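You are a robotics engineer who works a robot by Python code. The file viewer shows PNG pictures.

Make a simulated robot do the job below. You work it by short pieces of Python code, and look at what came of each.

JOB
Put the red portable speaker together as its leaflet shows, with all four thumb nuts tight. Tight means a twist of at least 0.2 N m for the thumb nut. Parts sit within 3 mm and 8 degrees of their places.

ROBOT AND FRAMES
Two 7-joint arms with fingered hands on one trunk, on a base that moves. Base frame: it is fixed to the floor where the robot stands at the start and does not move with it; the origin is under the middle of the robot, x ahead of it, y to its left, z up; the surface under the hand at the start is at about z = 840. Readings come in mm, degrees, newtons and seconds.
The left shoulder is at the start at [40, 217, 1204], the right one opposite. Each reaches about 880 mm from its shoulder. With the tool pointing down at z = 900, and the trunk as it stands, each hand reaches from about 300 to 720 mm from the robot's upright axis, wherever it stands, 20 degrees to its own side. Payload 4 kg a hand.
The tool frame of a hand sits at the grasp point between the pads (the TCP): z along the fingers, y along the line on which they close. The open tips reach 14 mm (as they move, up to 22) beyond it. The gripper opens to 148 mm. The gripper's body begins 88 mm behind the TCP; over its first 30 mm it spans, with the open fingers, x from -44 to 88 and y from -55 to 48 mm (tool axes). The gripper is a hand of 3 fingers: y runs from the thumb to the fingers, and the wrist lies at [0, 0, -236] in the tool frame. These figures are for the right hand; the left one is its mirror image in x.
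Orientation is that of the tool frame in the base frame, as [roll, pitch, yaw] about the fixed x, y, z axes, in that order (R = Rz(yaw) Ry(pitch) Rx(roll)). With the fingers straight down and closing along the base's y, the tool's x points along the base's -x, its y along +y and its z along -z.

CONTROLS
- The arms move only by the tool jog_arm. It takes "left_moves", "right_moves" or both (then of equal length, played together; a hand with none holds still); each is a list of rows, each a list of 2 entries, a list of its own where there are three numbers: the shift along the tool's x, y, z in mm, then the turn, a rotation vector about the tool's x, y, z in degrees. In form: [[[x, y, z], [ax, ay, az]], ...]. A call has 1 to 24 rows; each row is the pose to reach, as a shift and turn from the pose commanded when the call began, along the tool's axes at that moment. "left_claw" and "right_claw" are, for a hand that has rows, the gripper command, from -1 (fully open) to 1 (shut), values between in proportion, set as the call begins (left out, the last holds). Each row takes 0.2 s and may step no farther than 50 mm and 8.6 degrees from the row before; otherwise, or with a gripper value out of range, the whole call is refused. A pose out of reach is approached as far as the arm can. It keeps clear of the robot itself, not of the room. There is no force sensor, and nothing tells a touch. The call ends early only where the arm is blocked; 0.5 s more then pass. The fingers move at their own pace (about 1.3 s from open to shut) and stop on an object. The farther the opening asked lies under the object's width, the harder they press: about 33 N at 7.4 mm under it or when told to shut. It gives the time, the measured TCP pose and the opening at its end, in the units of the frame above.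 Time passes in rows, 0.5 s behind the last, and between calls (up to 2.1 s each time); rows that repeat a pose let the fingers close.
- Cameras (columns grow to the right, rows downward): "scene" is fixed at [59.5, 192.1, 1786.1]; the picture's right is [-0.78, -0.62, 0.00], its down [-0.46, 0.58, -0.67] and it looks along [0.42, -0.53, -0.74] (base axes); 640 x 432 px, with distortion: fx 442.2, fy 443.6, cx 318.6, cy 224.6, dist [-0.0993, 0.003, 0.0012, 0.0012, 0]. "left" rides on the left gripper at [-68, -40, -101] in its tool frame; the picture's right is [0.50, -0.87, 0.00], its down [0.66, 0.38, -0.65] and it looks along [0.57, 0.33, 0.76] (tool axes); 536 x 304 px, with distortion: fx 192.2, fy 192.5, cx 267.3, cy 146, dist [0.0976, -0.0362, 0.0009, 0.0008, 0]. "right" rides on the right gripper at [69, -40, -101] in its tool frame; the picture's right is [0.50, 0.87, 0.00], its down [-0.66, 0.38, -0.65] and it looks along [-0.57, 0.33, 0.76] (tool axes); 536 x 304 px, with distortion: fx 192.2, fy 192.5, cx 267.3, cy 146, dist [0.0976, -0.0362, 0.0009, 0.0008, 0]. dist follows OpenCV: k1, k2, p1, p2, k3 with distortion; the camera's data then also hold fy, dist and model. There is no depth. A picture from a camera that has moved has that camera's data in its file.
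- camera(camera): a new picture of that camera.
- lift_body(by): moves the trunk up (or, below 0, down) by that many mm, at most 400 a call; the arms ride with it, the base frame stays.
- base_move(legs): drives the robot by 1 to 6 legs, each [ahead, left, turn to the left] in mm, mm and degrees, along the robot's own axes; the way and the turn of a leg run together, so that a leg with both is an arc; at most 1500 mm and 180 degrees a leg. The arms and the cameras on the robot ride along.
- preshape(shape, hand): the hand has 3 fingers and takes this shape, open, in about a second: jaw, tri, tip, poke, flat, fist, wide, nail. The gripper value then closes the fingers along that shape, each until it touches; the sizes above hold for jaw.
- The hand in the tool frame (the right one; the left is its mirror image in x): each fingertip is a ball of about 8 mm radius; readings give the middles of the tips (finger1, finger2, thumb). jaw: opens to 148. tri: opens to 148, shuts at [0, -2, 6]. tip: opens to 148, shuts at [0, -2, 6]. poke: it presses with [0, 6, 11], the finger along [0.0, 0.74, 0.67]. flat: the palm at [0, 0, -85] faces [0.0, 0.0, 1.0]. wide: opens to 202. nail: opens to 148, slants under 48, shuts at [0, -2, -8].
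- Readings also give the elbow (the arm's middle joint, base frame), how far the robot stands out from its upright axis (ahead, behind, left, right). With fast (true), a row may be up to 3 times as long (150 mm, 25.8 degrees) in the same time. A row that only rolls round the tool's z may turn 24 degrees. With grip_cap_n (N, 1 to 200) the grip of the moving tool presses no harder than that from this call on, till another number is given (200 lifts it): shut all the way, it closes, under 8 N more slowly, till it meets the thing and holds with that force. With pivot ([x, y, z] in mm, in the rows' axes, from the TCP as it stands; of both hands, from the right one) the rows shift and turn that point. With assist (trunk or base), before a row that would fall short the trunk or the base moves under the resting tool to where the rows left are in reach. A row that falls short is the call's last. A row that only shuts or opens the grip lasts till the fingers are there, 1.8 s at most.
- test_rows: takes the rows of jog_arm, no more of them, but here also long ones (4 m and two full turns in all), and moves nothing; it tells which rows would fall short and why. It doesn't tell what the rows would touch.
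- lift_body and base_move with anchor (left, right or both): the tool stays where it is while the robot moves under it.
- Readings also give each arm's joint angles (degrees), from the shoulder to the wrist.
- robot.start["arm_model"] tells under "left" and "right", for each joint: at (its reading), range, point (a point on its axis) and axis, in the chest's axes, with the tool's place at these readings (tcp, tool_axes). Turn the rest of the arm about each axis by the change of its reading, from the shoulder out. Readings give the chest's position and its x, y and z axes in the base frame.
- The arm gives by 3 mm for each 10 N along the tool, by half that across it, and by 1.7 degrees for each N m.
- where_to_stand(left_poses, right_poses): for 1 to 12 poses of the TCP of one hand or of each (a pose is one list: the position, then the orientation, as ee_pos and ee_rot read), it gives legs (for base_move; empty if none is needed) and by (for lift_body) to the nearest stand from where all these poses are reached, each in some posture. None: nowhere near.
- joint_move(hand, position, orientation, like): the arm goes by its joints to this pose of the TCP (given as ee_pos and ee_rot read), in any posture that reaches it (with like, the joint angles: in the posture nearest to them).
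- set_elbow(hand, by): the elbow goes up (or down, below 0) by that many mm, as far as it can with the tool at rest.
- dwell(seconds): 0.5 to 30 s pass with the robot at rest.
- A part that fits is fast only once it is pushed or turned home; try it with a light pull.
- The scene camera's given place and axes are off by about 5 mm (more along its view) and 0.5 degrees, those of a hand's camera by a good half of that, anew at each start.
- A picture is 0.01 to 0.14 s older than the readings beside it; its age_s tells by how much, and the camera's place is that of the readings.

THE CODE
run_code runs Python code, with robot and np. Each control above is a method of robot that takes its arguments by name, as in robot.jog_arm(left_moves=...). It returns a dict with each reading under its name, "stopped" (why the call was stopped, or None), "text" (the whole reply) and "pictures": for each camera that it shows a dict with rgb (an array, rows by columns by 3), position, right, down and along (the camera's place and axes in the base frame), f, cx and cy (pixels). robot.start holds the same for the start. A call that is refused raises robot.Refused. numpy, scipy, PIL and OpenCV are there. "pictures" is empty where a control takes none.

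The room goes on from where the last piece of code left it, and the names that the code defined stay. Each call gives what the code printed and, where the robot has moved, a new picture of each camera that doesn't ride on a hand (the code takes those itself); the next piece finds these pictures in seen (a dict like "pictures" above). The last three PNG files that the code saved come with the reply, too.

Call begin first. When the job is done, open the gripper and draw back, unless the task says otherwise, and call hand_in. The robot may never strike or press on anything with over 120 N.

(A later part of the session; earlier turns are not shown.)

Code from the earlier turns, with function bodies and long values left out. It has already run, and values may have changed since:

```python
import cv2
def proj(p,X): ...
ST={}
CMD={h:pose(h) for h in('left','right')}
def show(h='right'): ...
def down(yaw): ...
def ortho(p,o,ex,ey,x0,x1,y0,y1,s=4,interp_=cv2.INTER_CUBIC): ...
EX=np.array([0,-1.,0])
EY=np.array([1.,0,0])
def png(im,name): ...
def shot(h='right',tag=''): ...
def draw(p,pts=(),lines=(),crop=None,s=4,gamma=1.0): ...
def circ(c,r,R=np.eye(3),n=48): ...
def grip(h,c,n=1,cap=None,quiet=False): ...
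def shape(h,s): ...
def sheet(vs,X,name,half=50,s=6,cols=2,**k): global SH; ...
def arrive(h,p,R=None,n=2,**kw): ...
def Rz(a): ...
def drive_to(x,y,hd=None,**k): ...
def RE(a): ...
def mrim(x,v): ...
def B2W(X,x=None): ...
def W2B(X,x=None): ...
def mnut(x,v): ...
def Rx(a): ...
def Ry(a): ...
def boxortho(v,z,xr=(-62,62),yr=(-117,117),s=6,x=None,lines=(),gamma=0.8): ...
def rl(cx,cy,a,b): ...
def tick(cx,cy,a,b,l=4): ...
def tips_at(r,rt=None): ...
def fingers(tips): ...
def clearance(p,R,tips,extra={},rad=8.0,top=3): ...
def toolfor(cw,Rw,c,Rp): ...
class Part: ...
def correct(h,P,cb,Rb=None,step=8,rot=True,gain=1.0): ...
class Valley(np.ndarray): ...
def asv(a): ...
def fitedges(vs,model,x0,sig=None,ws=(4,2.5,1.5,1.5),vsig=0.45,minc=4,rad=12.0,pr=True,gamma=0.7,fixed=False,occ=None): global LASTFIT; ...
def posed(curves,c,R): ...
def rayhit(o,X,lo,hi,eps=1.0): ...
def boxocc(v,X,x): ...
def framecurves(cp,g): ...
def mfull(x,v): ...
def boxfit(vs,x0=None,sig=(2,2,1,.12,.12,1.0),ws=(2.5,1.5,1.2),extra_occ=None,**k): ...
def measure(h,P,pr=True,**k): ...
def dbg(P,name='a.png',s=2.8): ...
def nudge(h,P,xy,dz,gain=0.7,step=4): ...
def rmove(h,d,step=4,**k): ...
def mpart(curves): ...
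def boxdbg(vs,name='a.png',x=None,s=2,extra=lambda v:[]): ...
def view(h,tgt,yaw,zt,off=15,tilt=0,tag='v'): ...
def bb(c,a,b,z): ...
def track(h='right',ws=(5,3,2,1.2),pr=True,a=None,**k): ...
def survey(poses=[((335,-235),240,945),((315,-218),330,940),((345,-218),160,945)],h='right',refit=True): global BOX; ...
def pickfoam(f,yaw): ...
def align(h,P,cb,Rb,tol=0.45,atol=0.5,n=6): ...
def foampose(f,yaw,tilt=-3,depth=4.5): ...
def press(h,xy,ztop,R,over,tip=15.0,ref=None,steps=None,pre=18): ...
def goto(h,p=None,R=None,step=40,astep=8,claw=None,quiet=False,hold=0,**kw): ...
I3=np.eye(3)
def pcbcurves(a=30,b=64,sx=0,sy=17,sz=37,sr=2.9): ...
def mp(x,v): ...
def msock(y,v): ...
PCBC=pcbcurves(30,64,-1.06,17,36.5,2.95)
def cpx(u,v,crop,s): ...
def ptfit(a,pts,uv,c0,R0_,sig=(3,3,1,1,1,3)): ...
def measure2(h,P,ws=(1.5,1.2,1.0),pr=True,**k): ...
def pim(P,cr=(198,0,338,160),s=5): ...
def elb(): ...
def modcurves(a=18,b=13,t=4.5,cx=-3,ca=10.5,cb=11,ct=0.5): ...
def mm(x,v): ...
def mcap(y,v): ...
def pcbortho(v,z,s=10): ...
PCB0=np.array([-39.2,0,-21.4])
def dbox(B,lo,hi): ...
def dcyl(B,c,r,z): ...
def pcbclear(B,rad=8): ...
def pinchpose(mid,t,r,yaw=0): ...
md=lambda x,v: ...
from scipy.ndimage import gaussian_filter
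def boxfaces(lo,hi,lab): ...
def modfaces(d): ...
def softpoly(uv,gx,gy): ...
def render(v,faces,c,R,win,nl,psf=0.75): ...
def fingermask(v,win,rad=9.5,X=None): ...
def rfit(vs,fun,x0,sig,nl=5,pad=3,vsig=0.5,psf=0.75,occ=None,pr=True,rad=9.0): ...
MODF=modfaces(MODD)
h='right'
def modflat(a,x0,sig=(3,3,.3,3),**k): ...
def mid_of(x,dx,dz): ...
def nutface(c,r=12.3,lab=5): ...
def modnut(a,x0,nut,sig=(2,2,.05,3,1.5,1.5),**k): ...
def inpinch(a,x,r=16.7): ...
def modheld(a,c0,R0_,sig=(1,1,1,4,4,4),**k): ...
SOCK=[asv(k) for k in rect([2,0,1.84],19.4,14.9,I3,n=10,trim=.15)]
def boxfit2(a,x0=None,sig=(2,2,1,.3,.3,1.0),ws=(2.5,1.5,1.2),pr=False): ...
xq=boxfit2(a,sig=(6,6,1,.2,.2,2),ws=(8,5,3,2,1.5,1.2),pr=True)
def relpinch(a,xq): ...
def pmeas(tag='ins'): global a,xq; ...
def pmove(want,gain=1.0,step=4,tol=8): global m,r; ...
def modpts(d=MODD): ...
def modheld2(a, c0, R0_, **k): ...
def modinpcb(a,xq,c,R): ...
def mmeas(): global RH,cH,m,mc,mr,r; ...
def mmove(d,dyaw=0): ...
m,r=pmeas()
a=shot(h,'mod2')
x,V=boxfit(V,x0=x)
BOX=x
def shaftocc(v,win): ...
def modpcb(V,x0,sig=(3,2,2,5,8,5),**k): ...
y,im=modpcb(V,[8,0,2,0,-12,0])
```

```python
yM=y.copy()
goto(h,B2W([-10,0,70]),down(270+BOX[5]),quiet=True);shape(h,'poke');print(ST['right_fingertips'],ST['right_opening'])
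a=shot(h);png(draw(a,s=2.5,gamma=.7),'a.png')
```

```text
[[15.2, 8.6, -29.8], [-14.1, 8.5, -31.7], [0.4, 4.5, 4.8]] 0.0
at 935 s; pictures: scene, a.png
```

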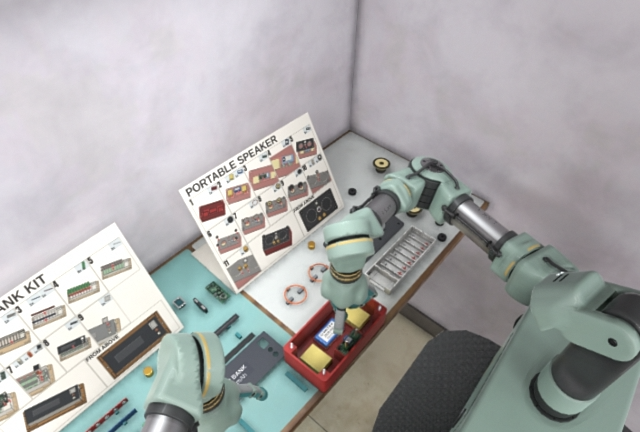

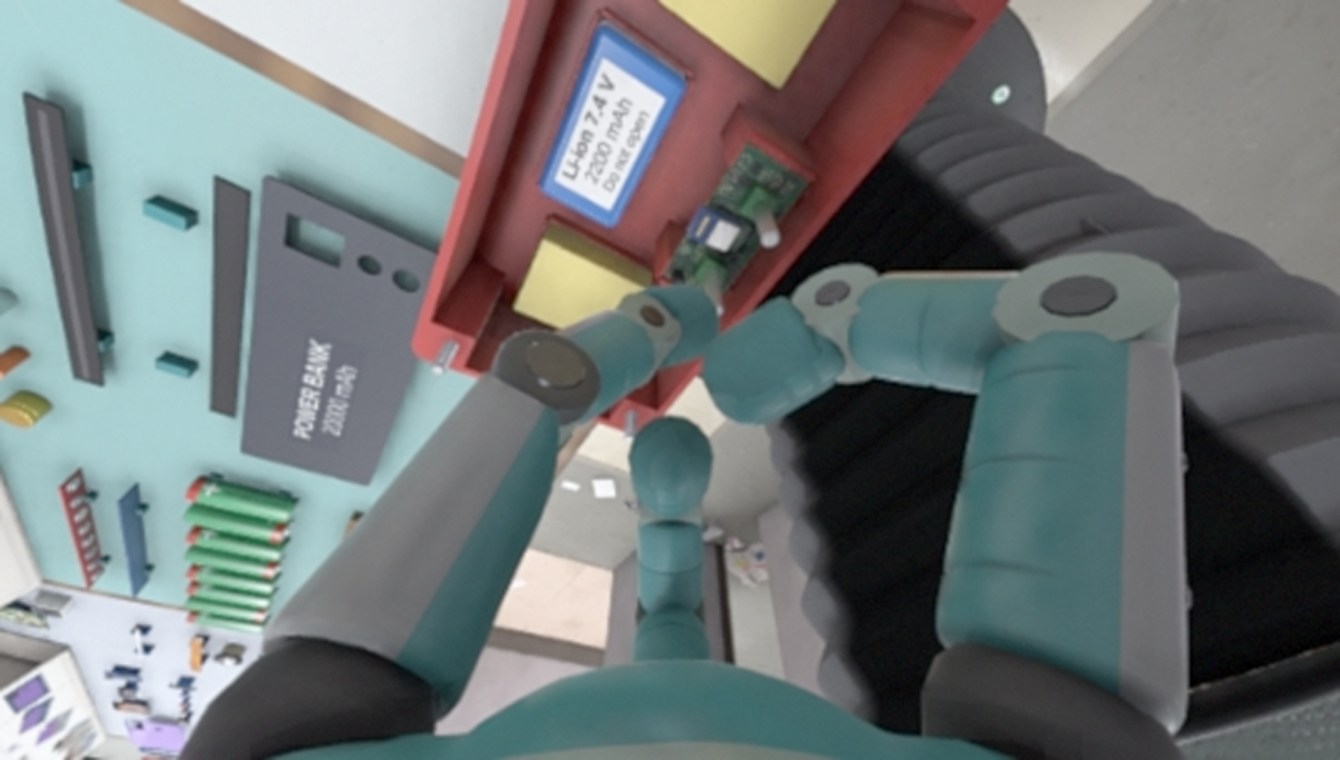

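```python
TIP=np.array([0.2,4.5,5.0])
RP=Rz(BOX[5])@Ry(20)@down(270)
def tmeas(tag='poke'):
    global a,xq,m
    a=shot(h,tag);xq=boxfit2(a);m=W2B(a['tp']+a['tR']@TIP,xq)-PCB0
    print('tip in pcb',np.array2string(m,precision=2),'lag',a['tp']-CMD[h][0],'box d',xq[:3]-BOX[:3],a['tips'][2])
    return draw(a,lines=posed(posed(SOCK,PCB0,I3),xq[:3],RE(xq[3:6])),crop=(238,60,338,160),s=5,gamma=.7)
def tmove(d,step=3,tol=8):
    goto(h,CMD[h][0]+Rz(BOX[5])@np.array(d,float),step=step,quiet=True,tol=tol);return tmeas()
arrive(h,B2W(PCB0+[33,0,45])-RP@TIP,RP,n=1,step=15);i0=tmeas()
i1=tmove(np.array([32,0.3,9])-m,step=8)
png(np.hstack([i0,i1]),'a.png');png(draw(a,pts=[a['tp']+a['tR']@TIP],s=2.5,gamma=.7),'b.png')
```

```text
arrive right [ 324.4 -223.1  928.7] err [ 0.1 -0.2  0.3] [0.1 0.1 0. ] q [  83.   21.  -81.   99. -120.  126.   36.]
tip in pcb [33.04  1.45 44.76] lag [ 0.1 -0.2  0.3] box d [-0.  -1.6  0.5] [-0.5 -0.2  5.3]
tip in pcb [32.24 -0.44  8.64] lag [ 1.  -0.3  0.6] box d [ 0.6 -1.1  1.3] [-0.5 -0.2  5.3]
at 938 s; pictures: scene, a.png, b.png
```

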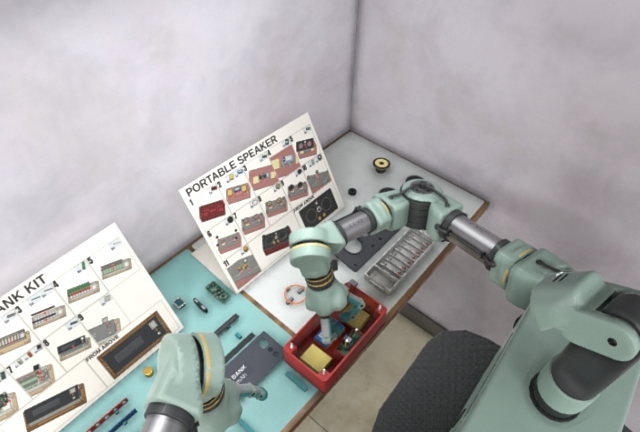

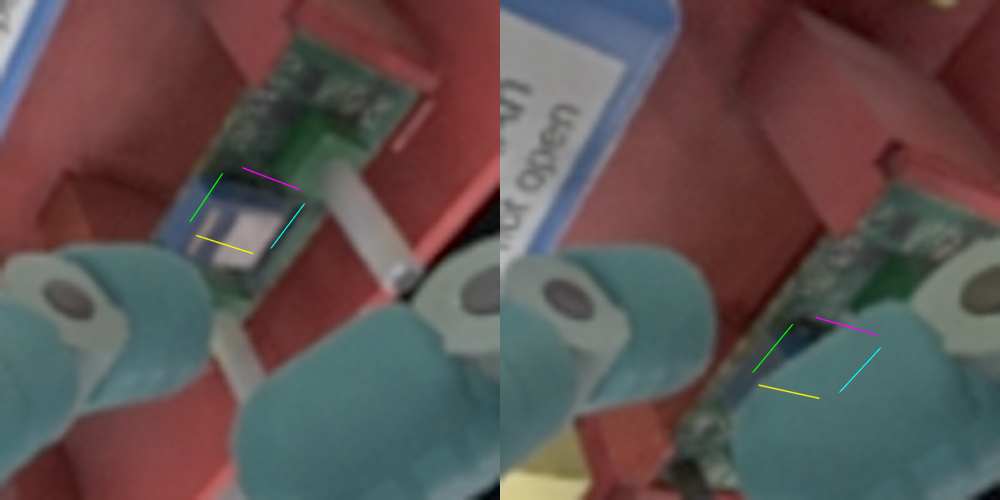

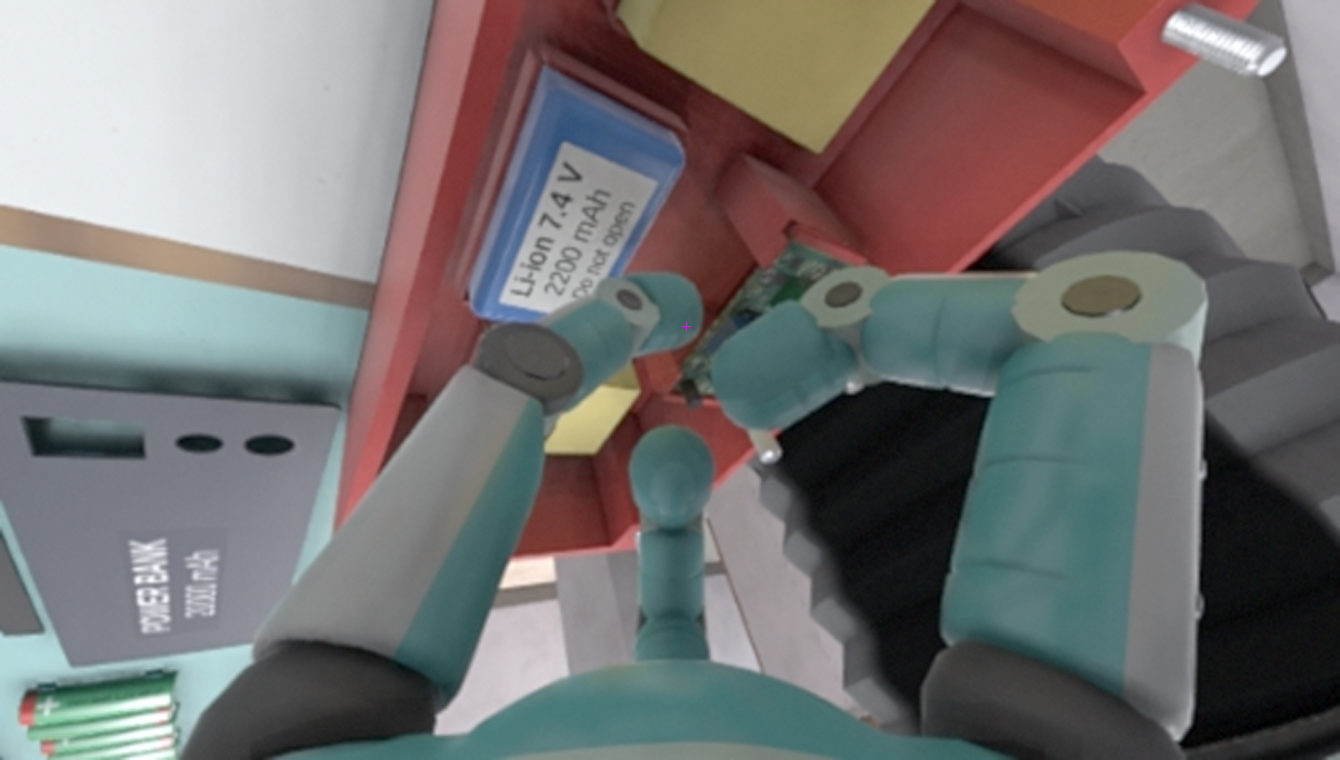

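```python
TIP=np.array([0,0,5.7]);tmeas()
def tim(): return draw(a,crop=(253,105,313,165),s=7,gamma=.6)
ims=[]
tmove(np.array([28,0.5,8])-m);ims.append(tim())
for xx in (25,23):
    d=np.array([xx,0.4,8])-m;d[1:]*=0.5;tmove(d,step=1.5);ims.append(tim())
png(np.hstack(ims),'a.png')
```

```text
tip in pcb [36.23 -0.21  6.47] lag [ 1.  -0.3  0.6] box d [ 0.6 -1.1  1.2] [-0.5 -0.2  5.3]
tip in pcb [28.47 -1.39  9.83] lag [-0.2 -1.2  1.2] box d [-0.9 -0.  -0.1] [-0.5 -0.2  5.3]
tip in pcb [24.84  1.32  8.18] lag [ 1.1 -1.2  0.6] box d [ 0.5 -1.9  0.1] [-0.5 -0.2  5.3]
tip in pcb [22.87  1.16  8.2 ] lag [0.9 0.7 0.2] box d [ 0.4 -0.3 -0.5] [-0.5 -0.2  5.3]
at 940 s; pictures: scene, a.png
```

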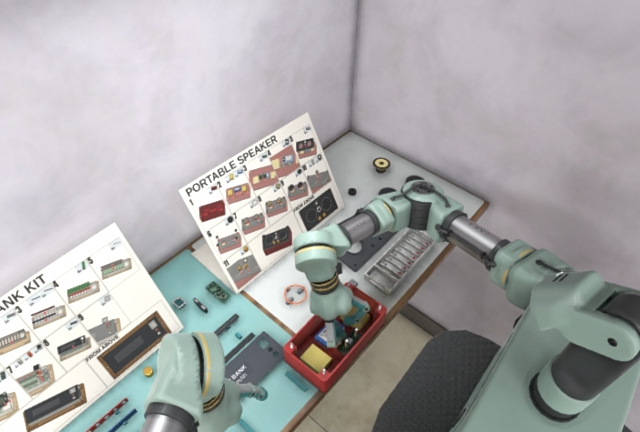

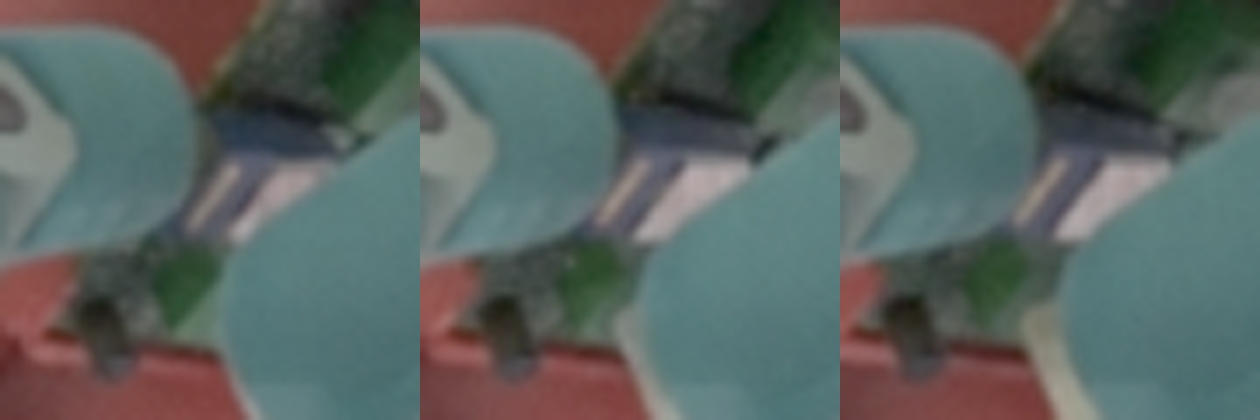

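```python
ims=[]
for xx in (21,19.5):
    d=np.array([xx,0.4,7.8])-m;d[1:]*=0.5;tmove(d,step=1.5);ims.append(tim())
tmove([3,0,0],step=1.5);ims.append(tim())
tmove([0,0,22],step=6);ims.append(draw(a,crop=(253,80,313,140),s=7,gamma=.6))
y,im=modpcb([dict(a,position=a['position']-(xq[:3]-BOX[:3]))],[3,0,2.5,0,-5,0],sig=(3,.3,2,3,8,3))
png(np.hstack(ims),'a.png')
```

```text
tip in pcb [20.92  0.97  7.8 ] lag [-0.2 -0.3  1.3] box d [-0.6 -1.5  0.9] [-0.5 -0.2  5.3]
tip in pcb [19.71  0.65  8.36] lag [0.3 0.4 1. ] box d [-0.3 -0.7 -0.1] [-0.5 -0.2  5.3]
tip in pcb [21.49  0.94  7.43] lag [-0.5 -0.5  0.9] box d [ 0.  -2.   0.9] [-0.5 -0.2  5.3]
tip in pcb [22.8   0.25 29.83] lag [0.2 0.3 0.5] box d [-0.6 -0.4 -0. ] [-0.5 -0.2  5.3]
rfit [ 8.02  0.01 10.96 16.66 -5.47 -5.  ] sd [0.26 0.15 0.26 1.08 0.98 0.8 ] rms 8.7
at 943 s; pictures: scene, a.png
```

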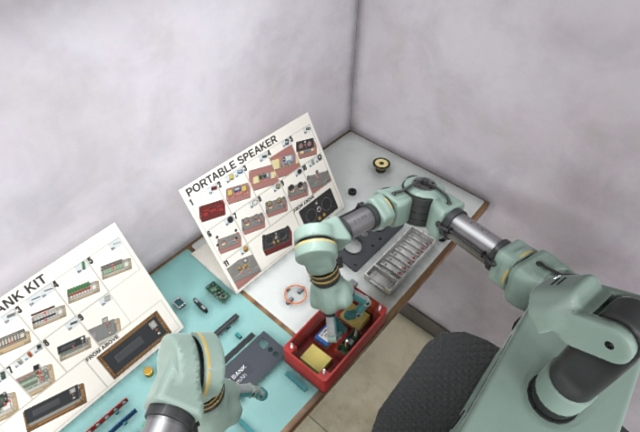

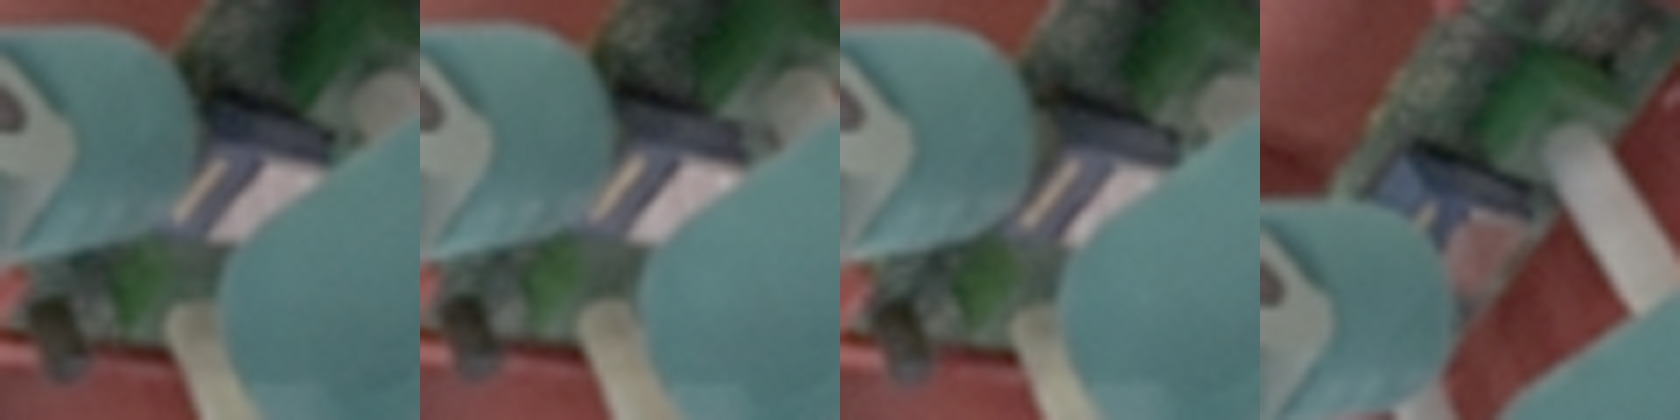

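```python
def modsurvey(x0,poses=[(380,-10),(320,-15),(240,-10)],z=945):
    global V,BOX,yM
    goto(h,CMD[h][0]+[0,0,max(0,z-CMD[h][0][2])],step=15,quiet=True)
    V=[view(h,B2W([-37,0,0])[:2],yaw,z,off,tag='mod2') for yaw,off in poses]
    x,V=boxfit(V,pr=False);print('box d',x[:6]-BOX[:6]);BOX=x
    xp,_=fitedges(V,mpart(PCBC),[*PCB0,0,0,0],sig=(2,2,2,2,2,2),ws=(2,1.5,1.2),fixed=True,occ=lambda v,X,x:boxocc(v,X,BOX))
    yM,im=modpcb(V,x0);print('rel pcb',yM[:3]-(xp[:3]-PCB0));png(im,'b.png')
    sheet(V,B2W(PCB0+[2,0,3]),'a.png',half=25,s=11,cols=3,gamma=.7)
modsurvey([3,0,3,0,-6,0],poses=[(240,12),(320,8),(380,12)],z=935)
```

```text
405 [ 287. -286. 1037.] [  83.   20.  -76.  123. -137.  130.   84.]
406 [ 354. -233. 1036.] [  92.   23.  -87.  126. -124.  112.   14.]
407 [ 329. -174. 1036.] [  99.   25.  -95.  126. -116.  102.  -42.]
box d [ 0.1  0.3 -0.1 -0.1 -0.  -0.1]
fit [-39.     0.29 -21.77   1.02  -0.1   -0.12] sd [0.07 0.46 0.18 0.66 0.13 0.25] n 119 med px 0.26
rfit [ 3.6   0.13  2.84 -0.14 -9.22 -1.24] sd [0.06 0.07 0.16 0.49 0.29 0.21] rms 8.3
rel pcb [ 3.4 -0.2  3.2]
at 950 s; pictures: scene, b.png, a.png
```

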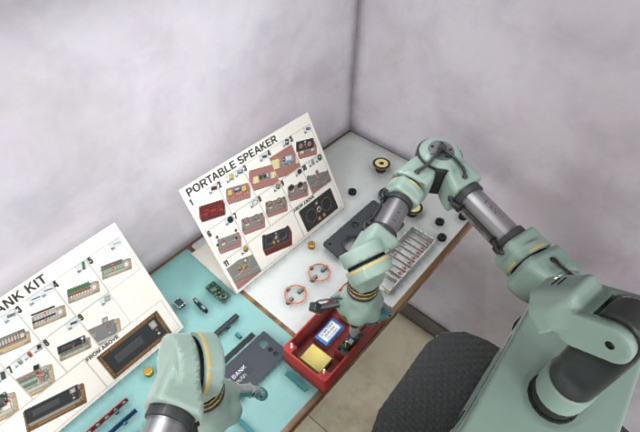

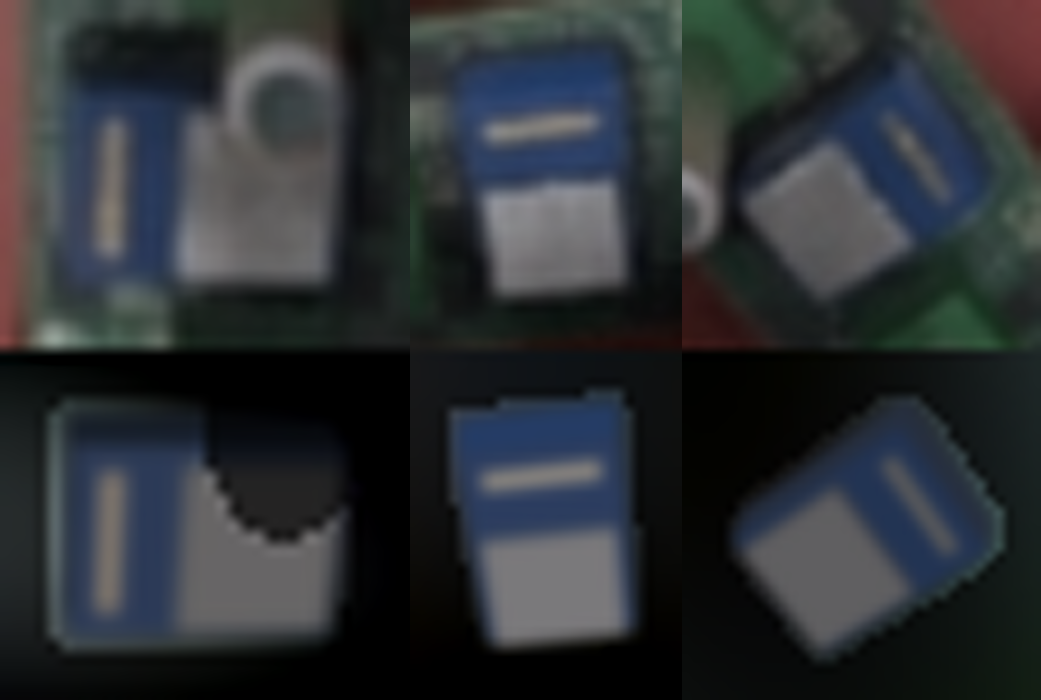

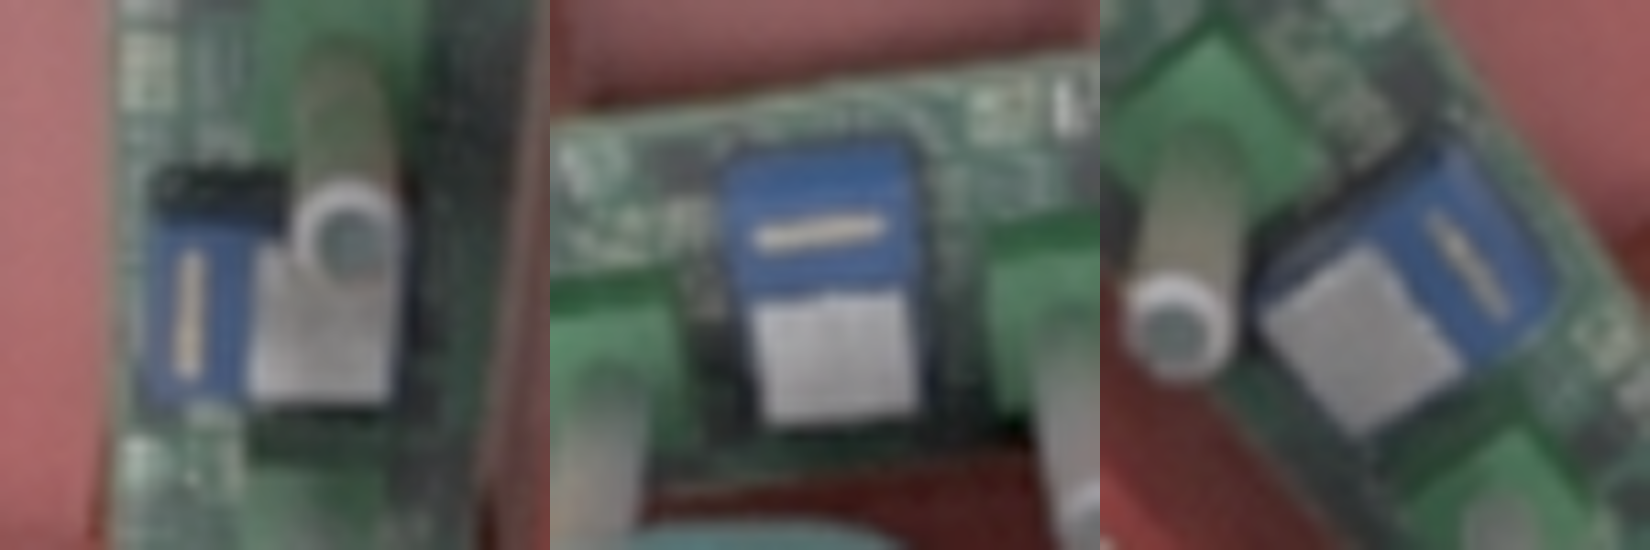

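```python
RP=Rz(BOX[5])@Ry(20)@down(270)
goto(h,B2W(PCB0+[26,0,55])-RP@TIP,RP,quiet=True)
arrive(h,B2W(PCB0+[25,0,25])-RP@TIP,RP,n=1,step=10);tmeas()
tmove(np.array([23,0,8.5])-m,step=5)
ims=[tim()]
for xx in (20,18.5,17.2):
    d=np.array([xx,0,8.3])-m;d[1:]*=0.5;tmove(d,step=1.5);ims.append(tim())
png(np.hstack(ims),'a.png')
```

```text
arrive right [ 311.9 -223.4  910.6] err [-0.4 -1.1  0. ] [-0.1  0.1 -0.2] q [  83.   22.  -84.  101. -117.  120.   41.]
tip in pcb [25.05 -3.16 25.13] lag [-0.4 -1.1  0. ] box d [-0.4  2.  -0.2] [-0.5 -0.2  5.3]
tip in pcb [21.94  3.01  9.91] lag [-1.4 -0.1  1. ] box d [-0.6  0.1 -0.3] [-0.5 -0.2  5.3]
tip in pcb [20.74  2.6   8.2 ] lag [-0.8  0.9  1.4] box d [-0.4  0.   0.6] [-0.5 -0.2  5.3]
tip in pcb [19.22  1.55  8.11] lag [-0.1  1.   0.9] box d [-0.5 -0.1  0.4] [ 0.  -1.1  6.6]
tip in pcb [19.14  1.61  8.84] lag [1.4 1.3 1.1] box d [-1.  -0.6 -0.1] [ 0.3 -0.7  7.6]
at 959 s; pictures: scene, a.png
```

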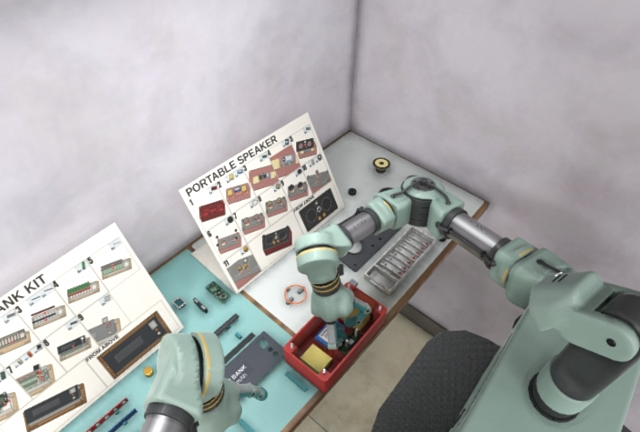

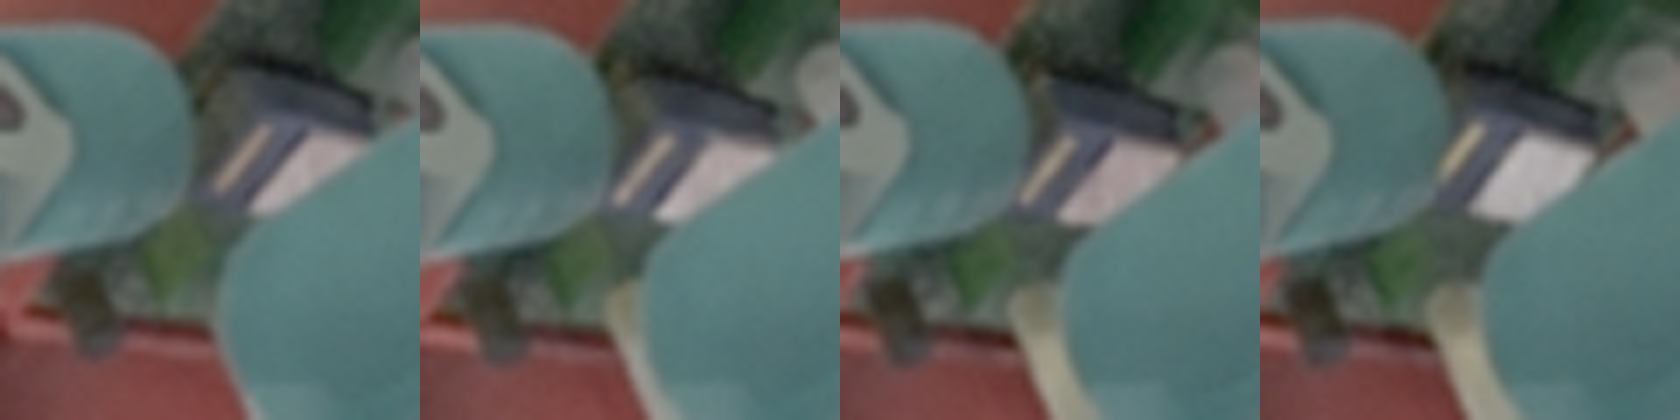

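```python
tmove([5,0,0.5],step=2);tmove([0,0,25],step=8)
modsurvey([2,0,1.5,0,0,0],poses=[(240,12),(320,8),(380,12)],z=935)
```

```text
tip in pcb [20.51  2.03  9.74] lag [-2.1  0.4  1.1] box d [-1.1 -2.1 -0.4] [-0.3  2.4  4.7]
tip in pcb [22.5   1.4  34.56] lag [0.6 0.8 2.4] box d [-0.2 -1.   1.1] [0.  0.3 6.1]
417 [ 287. -284. 1037.] [  85.   21.  -80.  123. -133.  124.   88.]
418 [ 355. -233. 1038.] [  94.   23.  -90.  126. -121.  108.   17.]
419 [ 328. -172. 1038.] [ 101.   25.  -98.  126. -114.   98.  -41.]
box d [ 0.  -0.3  0.1 -0.  -0.   0.1]
fit [-38.86   1.2  -20.9    1.92   0.18  -0.35] sd [0.07 0.49 0.18 0.69 0.13 0.24] n 116 med px 0.35
rfit [ 3.34  0.7   2.33  1.82 -3.35 -0.4 ] sd [0.06 0.07 0.16 0.47 0.34 0.17] rms 12.0
rel pcb [ 3.  -0.5  1.8]
at 968 s; pictures: scene, b.png, a.png
```

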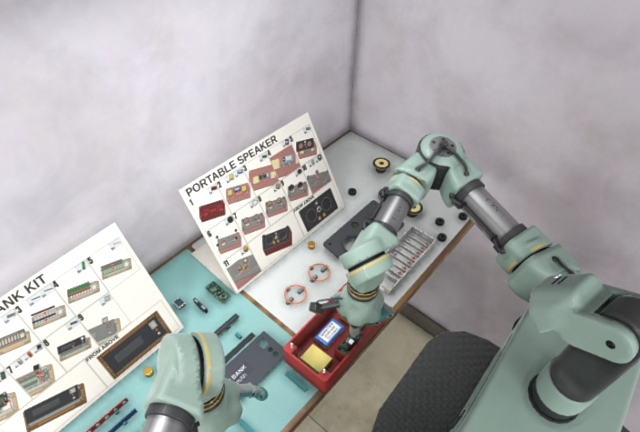

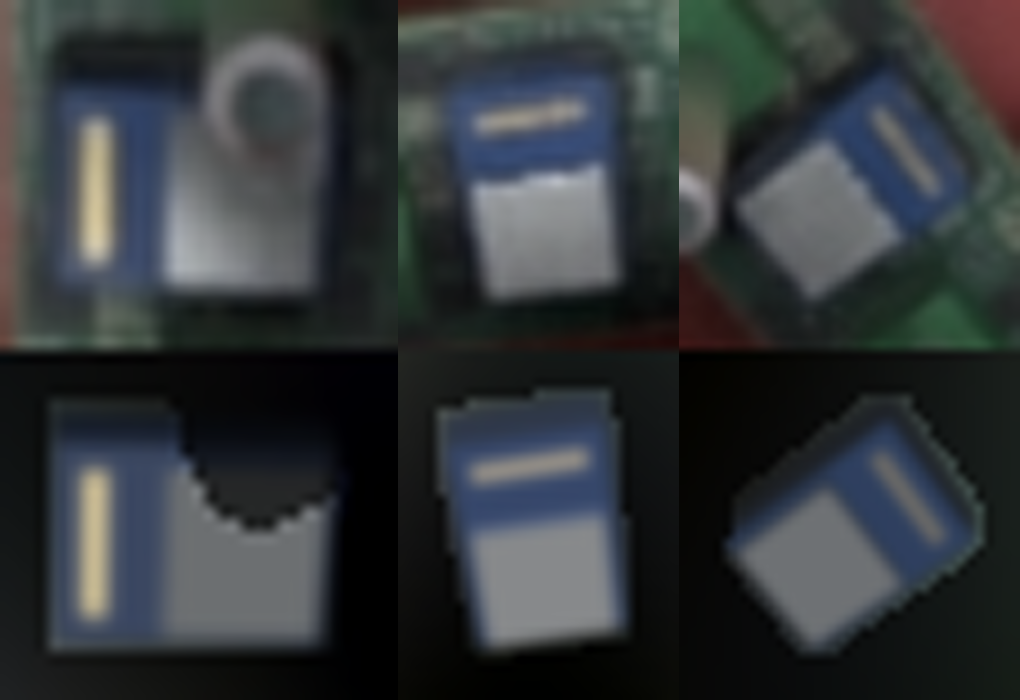

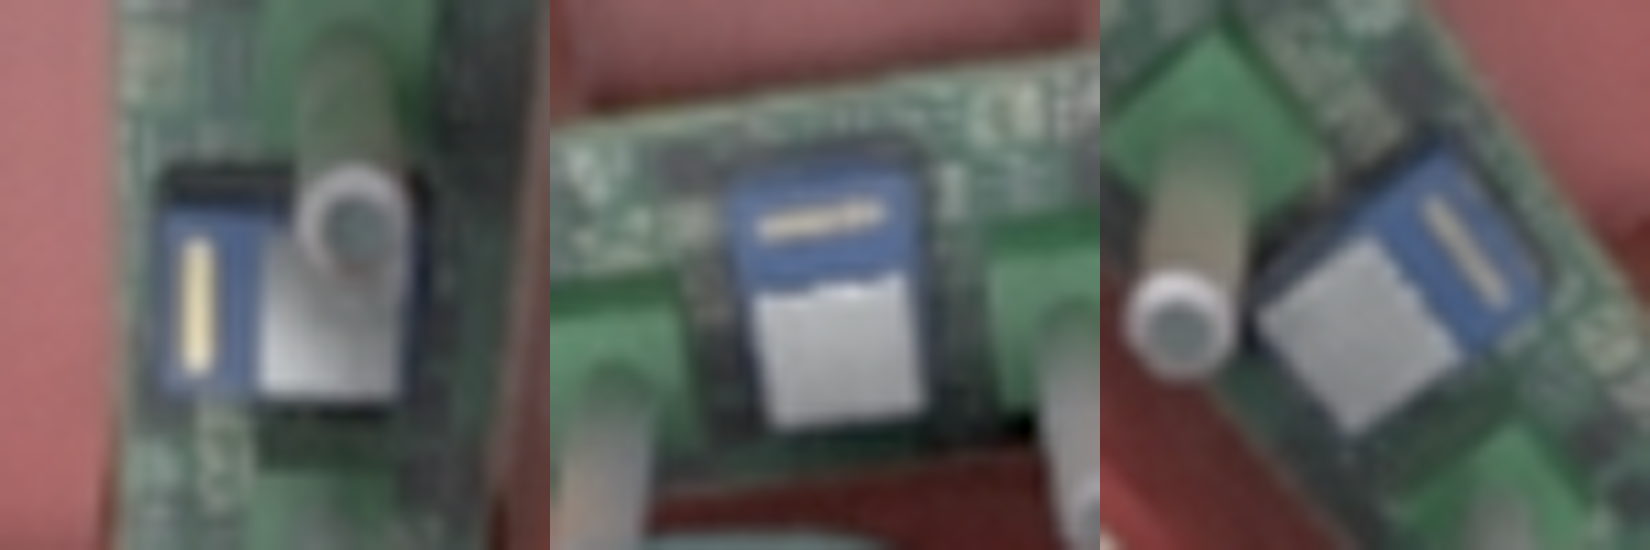

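```python
goto(h,B2W(PCB0+[3,0,60])-RP@TIP,RP,quiet=True)
arrive(h,B2W(PCB0+[1.5,0,30])-RP@TIP,RP,n=1,step=10);tmeas()
tmove((np.array([1.5,0,21])-m)*[.8,.6,1],step=4)
ims=[tim()]
for dz in (-2,-2,-2,-2):
    tmove([0,0,dz],step=2,tol=20);ims.append(tim());print('   true tip',W2B(a['tp']+a['tR']@a['tips'][2],xq)-PCB0)
png(np.hstack(ims[:4]),'a.png')
```

```text
arrive right [ 288.3 -221.4  915.6] err [-0.6  0.4 -0. ] [-0.1  0.1 -0.1] q [  87.   23.  -88.  107. -110.  114.   48.]
tip in pcb [ 1.58 -0.77 30.24] lag [-0.6  0.4 -0. ] box d [-0.7  1.1 -0.3] [0.  0.3 6.1]
tip in pcb [ 1.52  0.29 21.29] lag [-0.3  0.4  0.8] box d [-0.4  0.5  0.1] [0.  0.3 6.1]
tip in pcb [ 2.11  3.2  18.78] lag [-0.1  1.1  0.6] box d [-0.8 -1.7  0.3] [0.  0.3 6.1]
   true tip [ 1.7  3.2 18.5]
tip in pcb [ 1.42  1.64 17.63] lag [-0.  -0.3  1.8] box d [ 0.  -1.5  0.3] [0.  0.3 6.1]
   true tip [ 1.   1.6 17.3]
tip in pcb [ 2.04  1.67 16.57] lag [-0.  -0.   2.3] box d [-0.6 -1.3 -0.1] [0.  0.3 6.1]
   true tip [ 1.6  1.7 16.3]
tip in pcb [ 2.81  2.29 16.09] lag [0.5 0.6 3.8] box d [-0.9 -1.1  0.3] [0.  2.5 5.8]
   true tip [ 0.4  2.3 16.8]
at 976 s; pictures: scene, a.png
```

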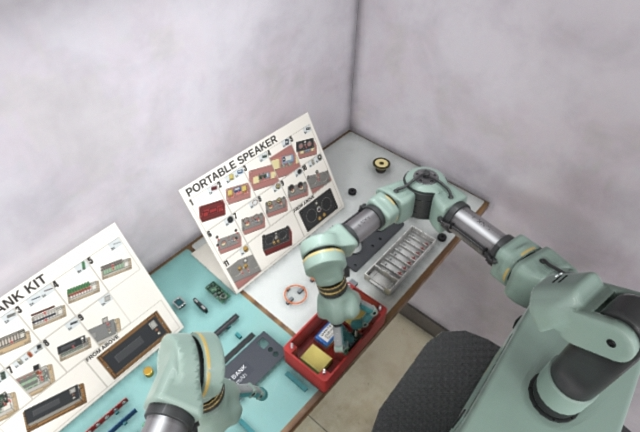

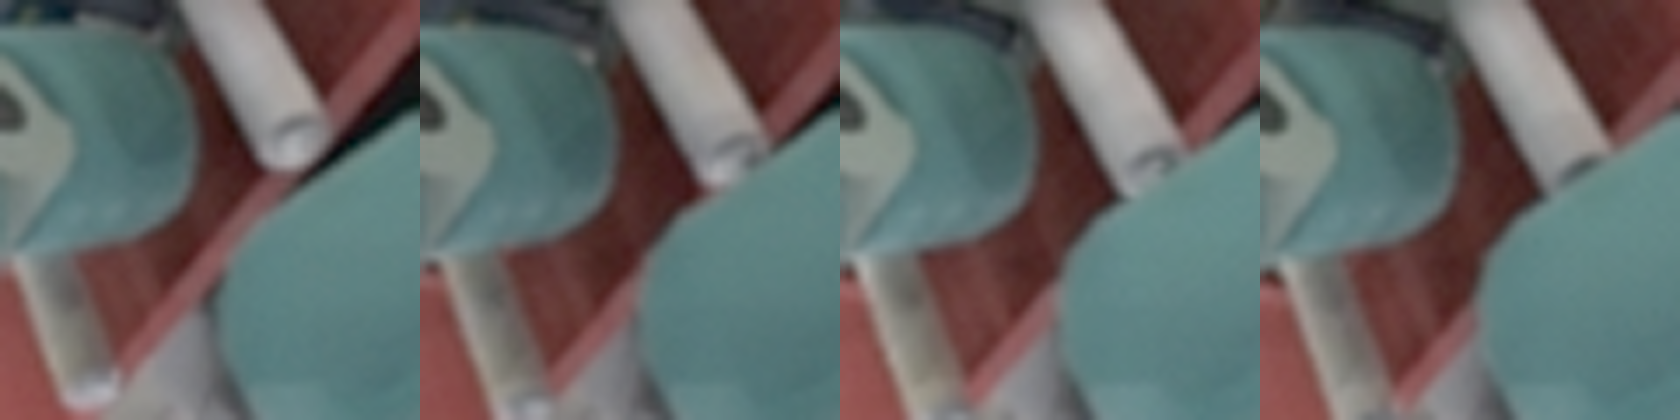

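```python
for dz in (-2,-2):
    tmove([0,0,dz],step=2,tol=20);print('   true tip',W2B(a['tp']+a['tR']@a['tips'][2],xq)-PCB0)
tmove([0,0,9],step=3,tol=20);tmove([0,0,20],step=8)
modsurvey([2.5,0,1,0,0,0],poses=[(240,12),(320,8),(380,12)],z=935)
```

```text
tip in pcb [ 3.04  1.44 14.66] lag [ 1.1 -0.1  4.3] box d [-0.4 -1.  -0.2] [0.  2.5 5.8]
   true tip [ 0.6  1.4 15.4]
tip in pcb [ 3.51  2.16 14.63] lag [1.4 0.4 5.8] box d [-0.8 -1.2 -0.2] [-0.2  3.6  3.9]
   true tip [ 0.7  2.4 17.5]
tip in pcb [ 0.79  0.43 19.52] lag [-1.1 -0.5  2.3] box d [-0.5 -0.5  0.4] [ 0.4 -1.6  7.5]
tip in pcb [ 0.67  1.37 36.06] lag [-0.4  0.1 -0.2] box d [ 0.3 -0.9  1.3] [0.3 0.1 5.1]
432 [ 289. -285. 1037.] [  89.   22.  -85.  123. -127.  116.   92.]
433 [ 354. -233. 1037.] [  97.   23.  -94.  126. -118.  102.   19.]
434 [ 328. -172. 1037.] [ 103.   24. -102.  126. -112.   93.  -39.]
box d [-0.3  0.2 -0.2 -0.1  0.   0. ]
fit [-39.     0.1  -21.39   0.7   -0.05   0.03] sd [0.06 0.45 0.17 0.64 0.13 0.23] n 116 med px 0.25
rfit [ 3.19  0.2   2.25  1.09 -3.84 -0.44] sd [0.06 0.07 0.15 0.5  0.33 0.17] rms 11.3
rel pcb [3.  0.1 2.2]
at 987 s; pictures: scene, b.png, a.png
```

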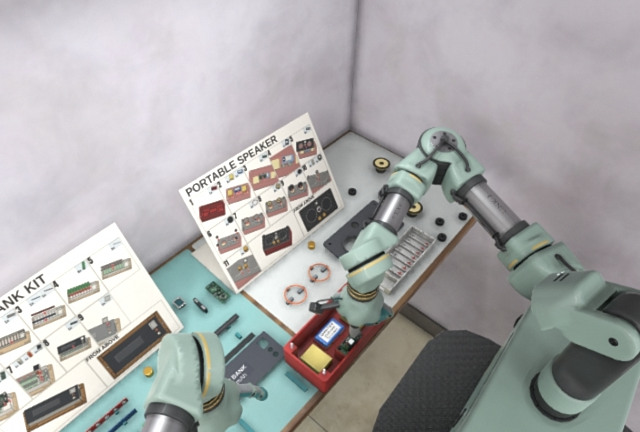

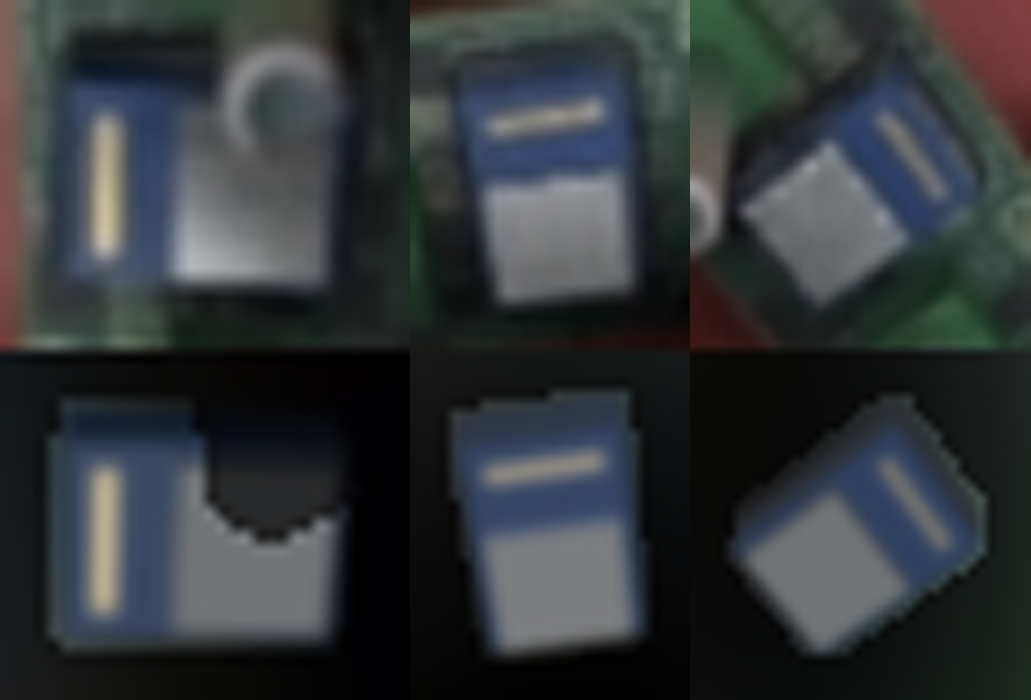

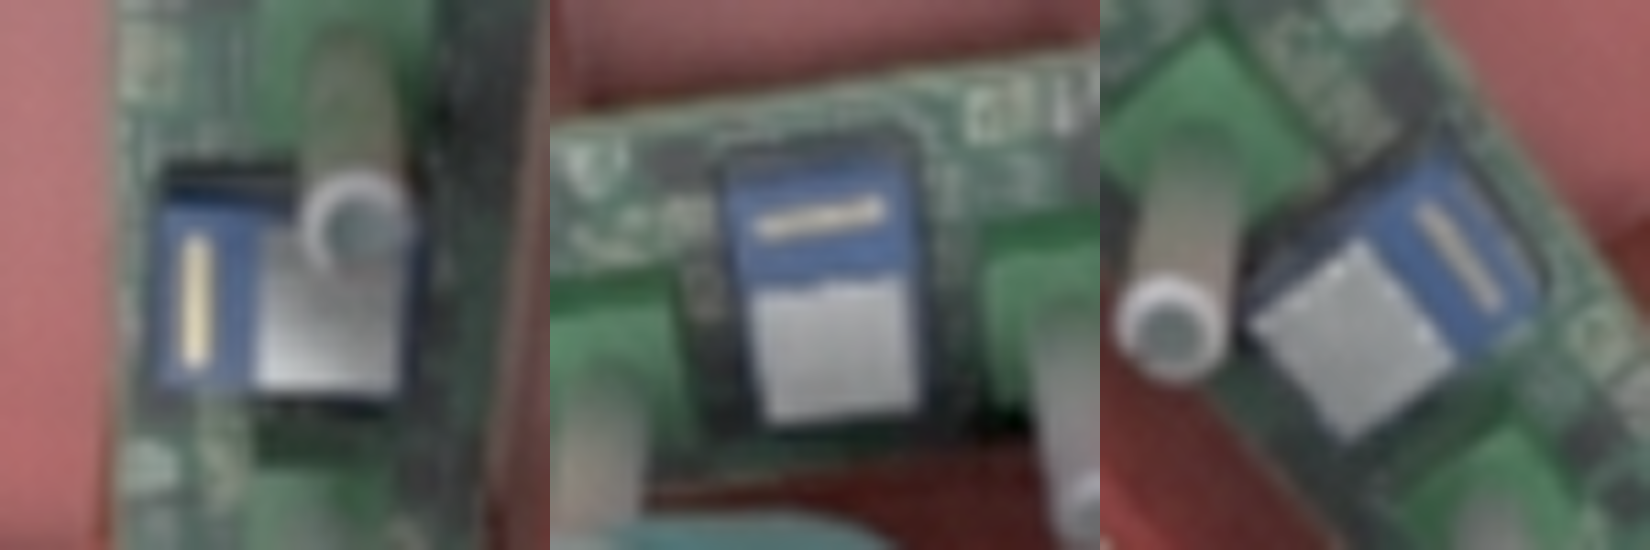

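```python
def planez(vs,xr,yr,zs,s=6,org=None,Rb=None,hp=6):
    Rb=RE(BOX[3:6]) if Rb is None else Rb;org=B2W(PCB0) if org is None else org;out=[]
    for z in zs:
        I=[]
        for v in vs:
            im=ortho(v,org+Rb@[0,0,z],Rb@EX,Rb@EY,-yr[1],-yr[0],xr[0],xr[1],s).astype(float)
            g=np.log(im.mean(2)+15);g=gaussian_filter(g,s*.3)-gaussian_filter(g,s*hp*.3);I.append((g-g.mean())/g.std())
        out.append(np.mean([(I[i]*I[j]).mean() for i in range(len(I)) for j in range(i)]))
    k=int(np.argmax(out));return round(float(zs[k]),2),round(out[k],2)
zs=np.arange(-4,13,.25)
for nm,VV in (('now',V),):
    for pair in ((0,1),(1,2),(0,2)):
        vs=[VV[i] for i in pair]
        print(pair,'board backL',planez(vs,(6,13),(9,22),zs),'board backR',planez(vs,(6,13),(-29,-9),zs),'gold',planez(vs,(6.5,11.5),(-6.5,6.5),zs),'can edge',planez(vs,(2,6.5),(-3,7),zs))
def bo(v,z): return boxortho(v,PCB0[2]+z,xr=(-56,-20),yr=(-26,26),s=10,gamma=.7)
png(np.vstack([np.hstack([bo(v,z) for v in V]) for z in (0,5.2,7.2)]),'a.png')
```

```text
(0, 1) board backL (-0.25, np.float64(0.75)) board backR (-0.5, np.float64(0.71)) gold (6.5, np.float64(0.97)) can edge (7.5, np.float64(0.92))
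(1, 2) board backL (1.5, np.float64(0.75)) board backR (2.25, np.float64(0.76)) gold (7.25, np.float64(0.91)) can edge (8.5, np.float64(0.93))
(0, 2) board backL (1.0, np.float64(0.8)) board backR (1.0, np.float64(0.79)) gold (7.25, np.float64(0.9)) can edge (8.0, np.float64(0.9))
at 987 s; pictures: a.png
```

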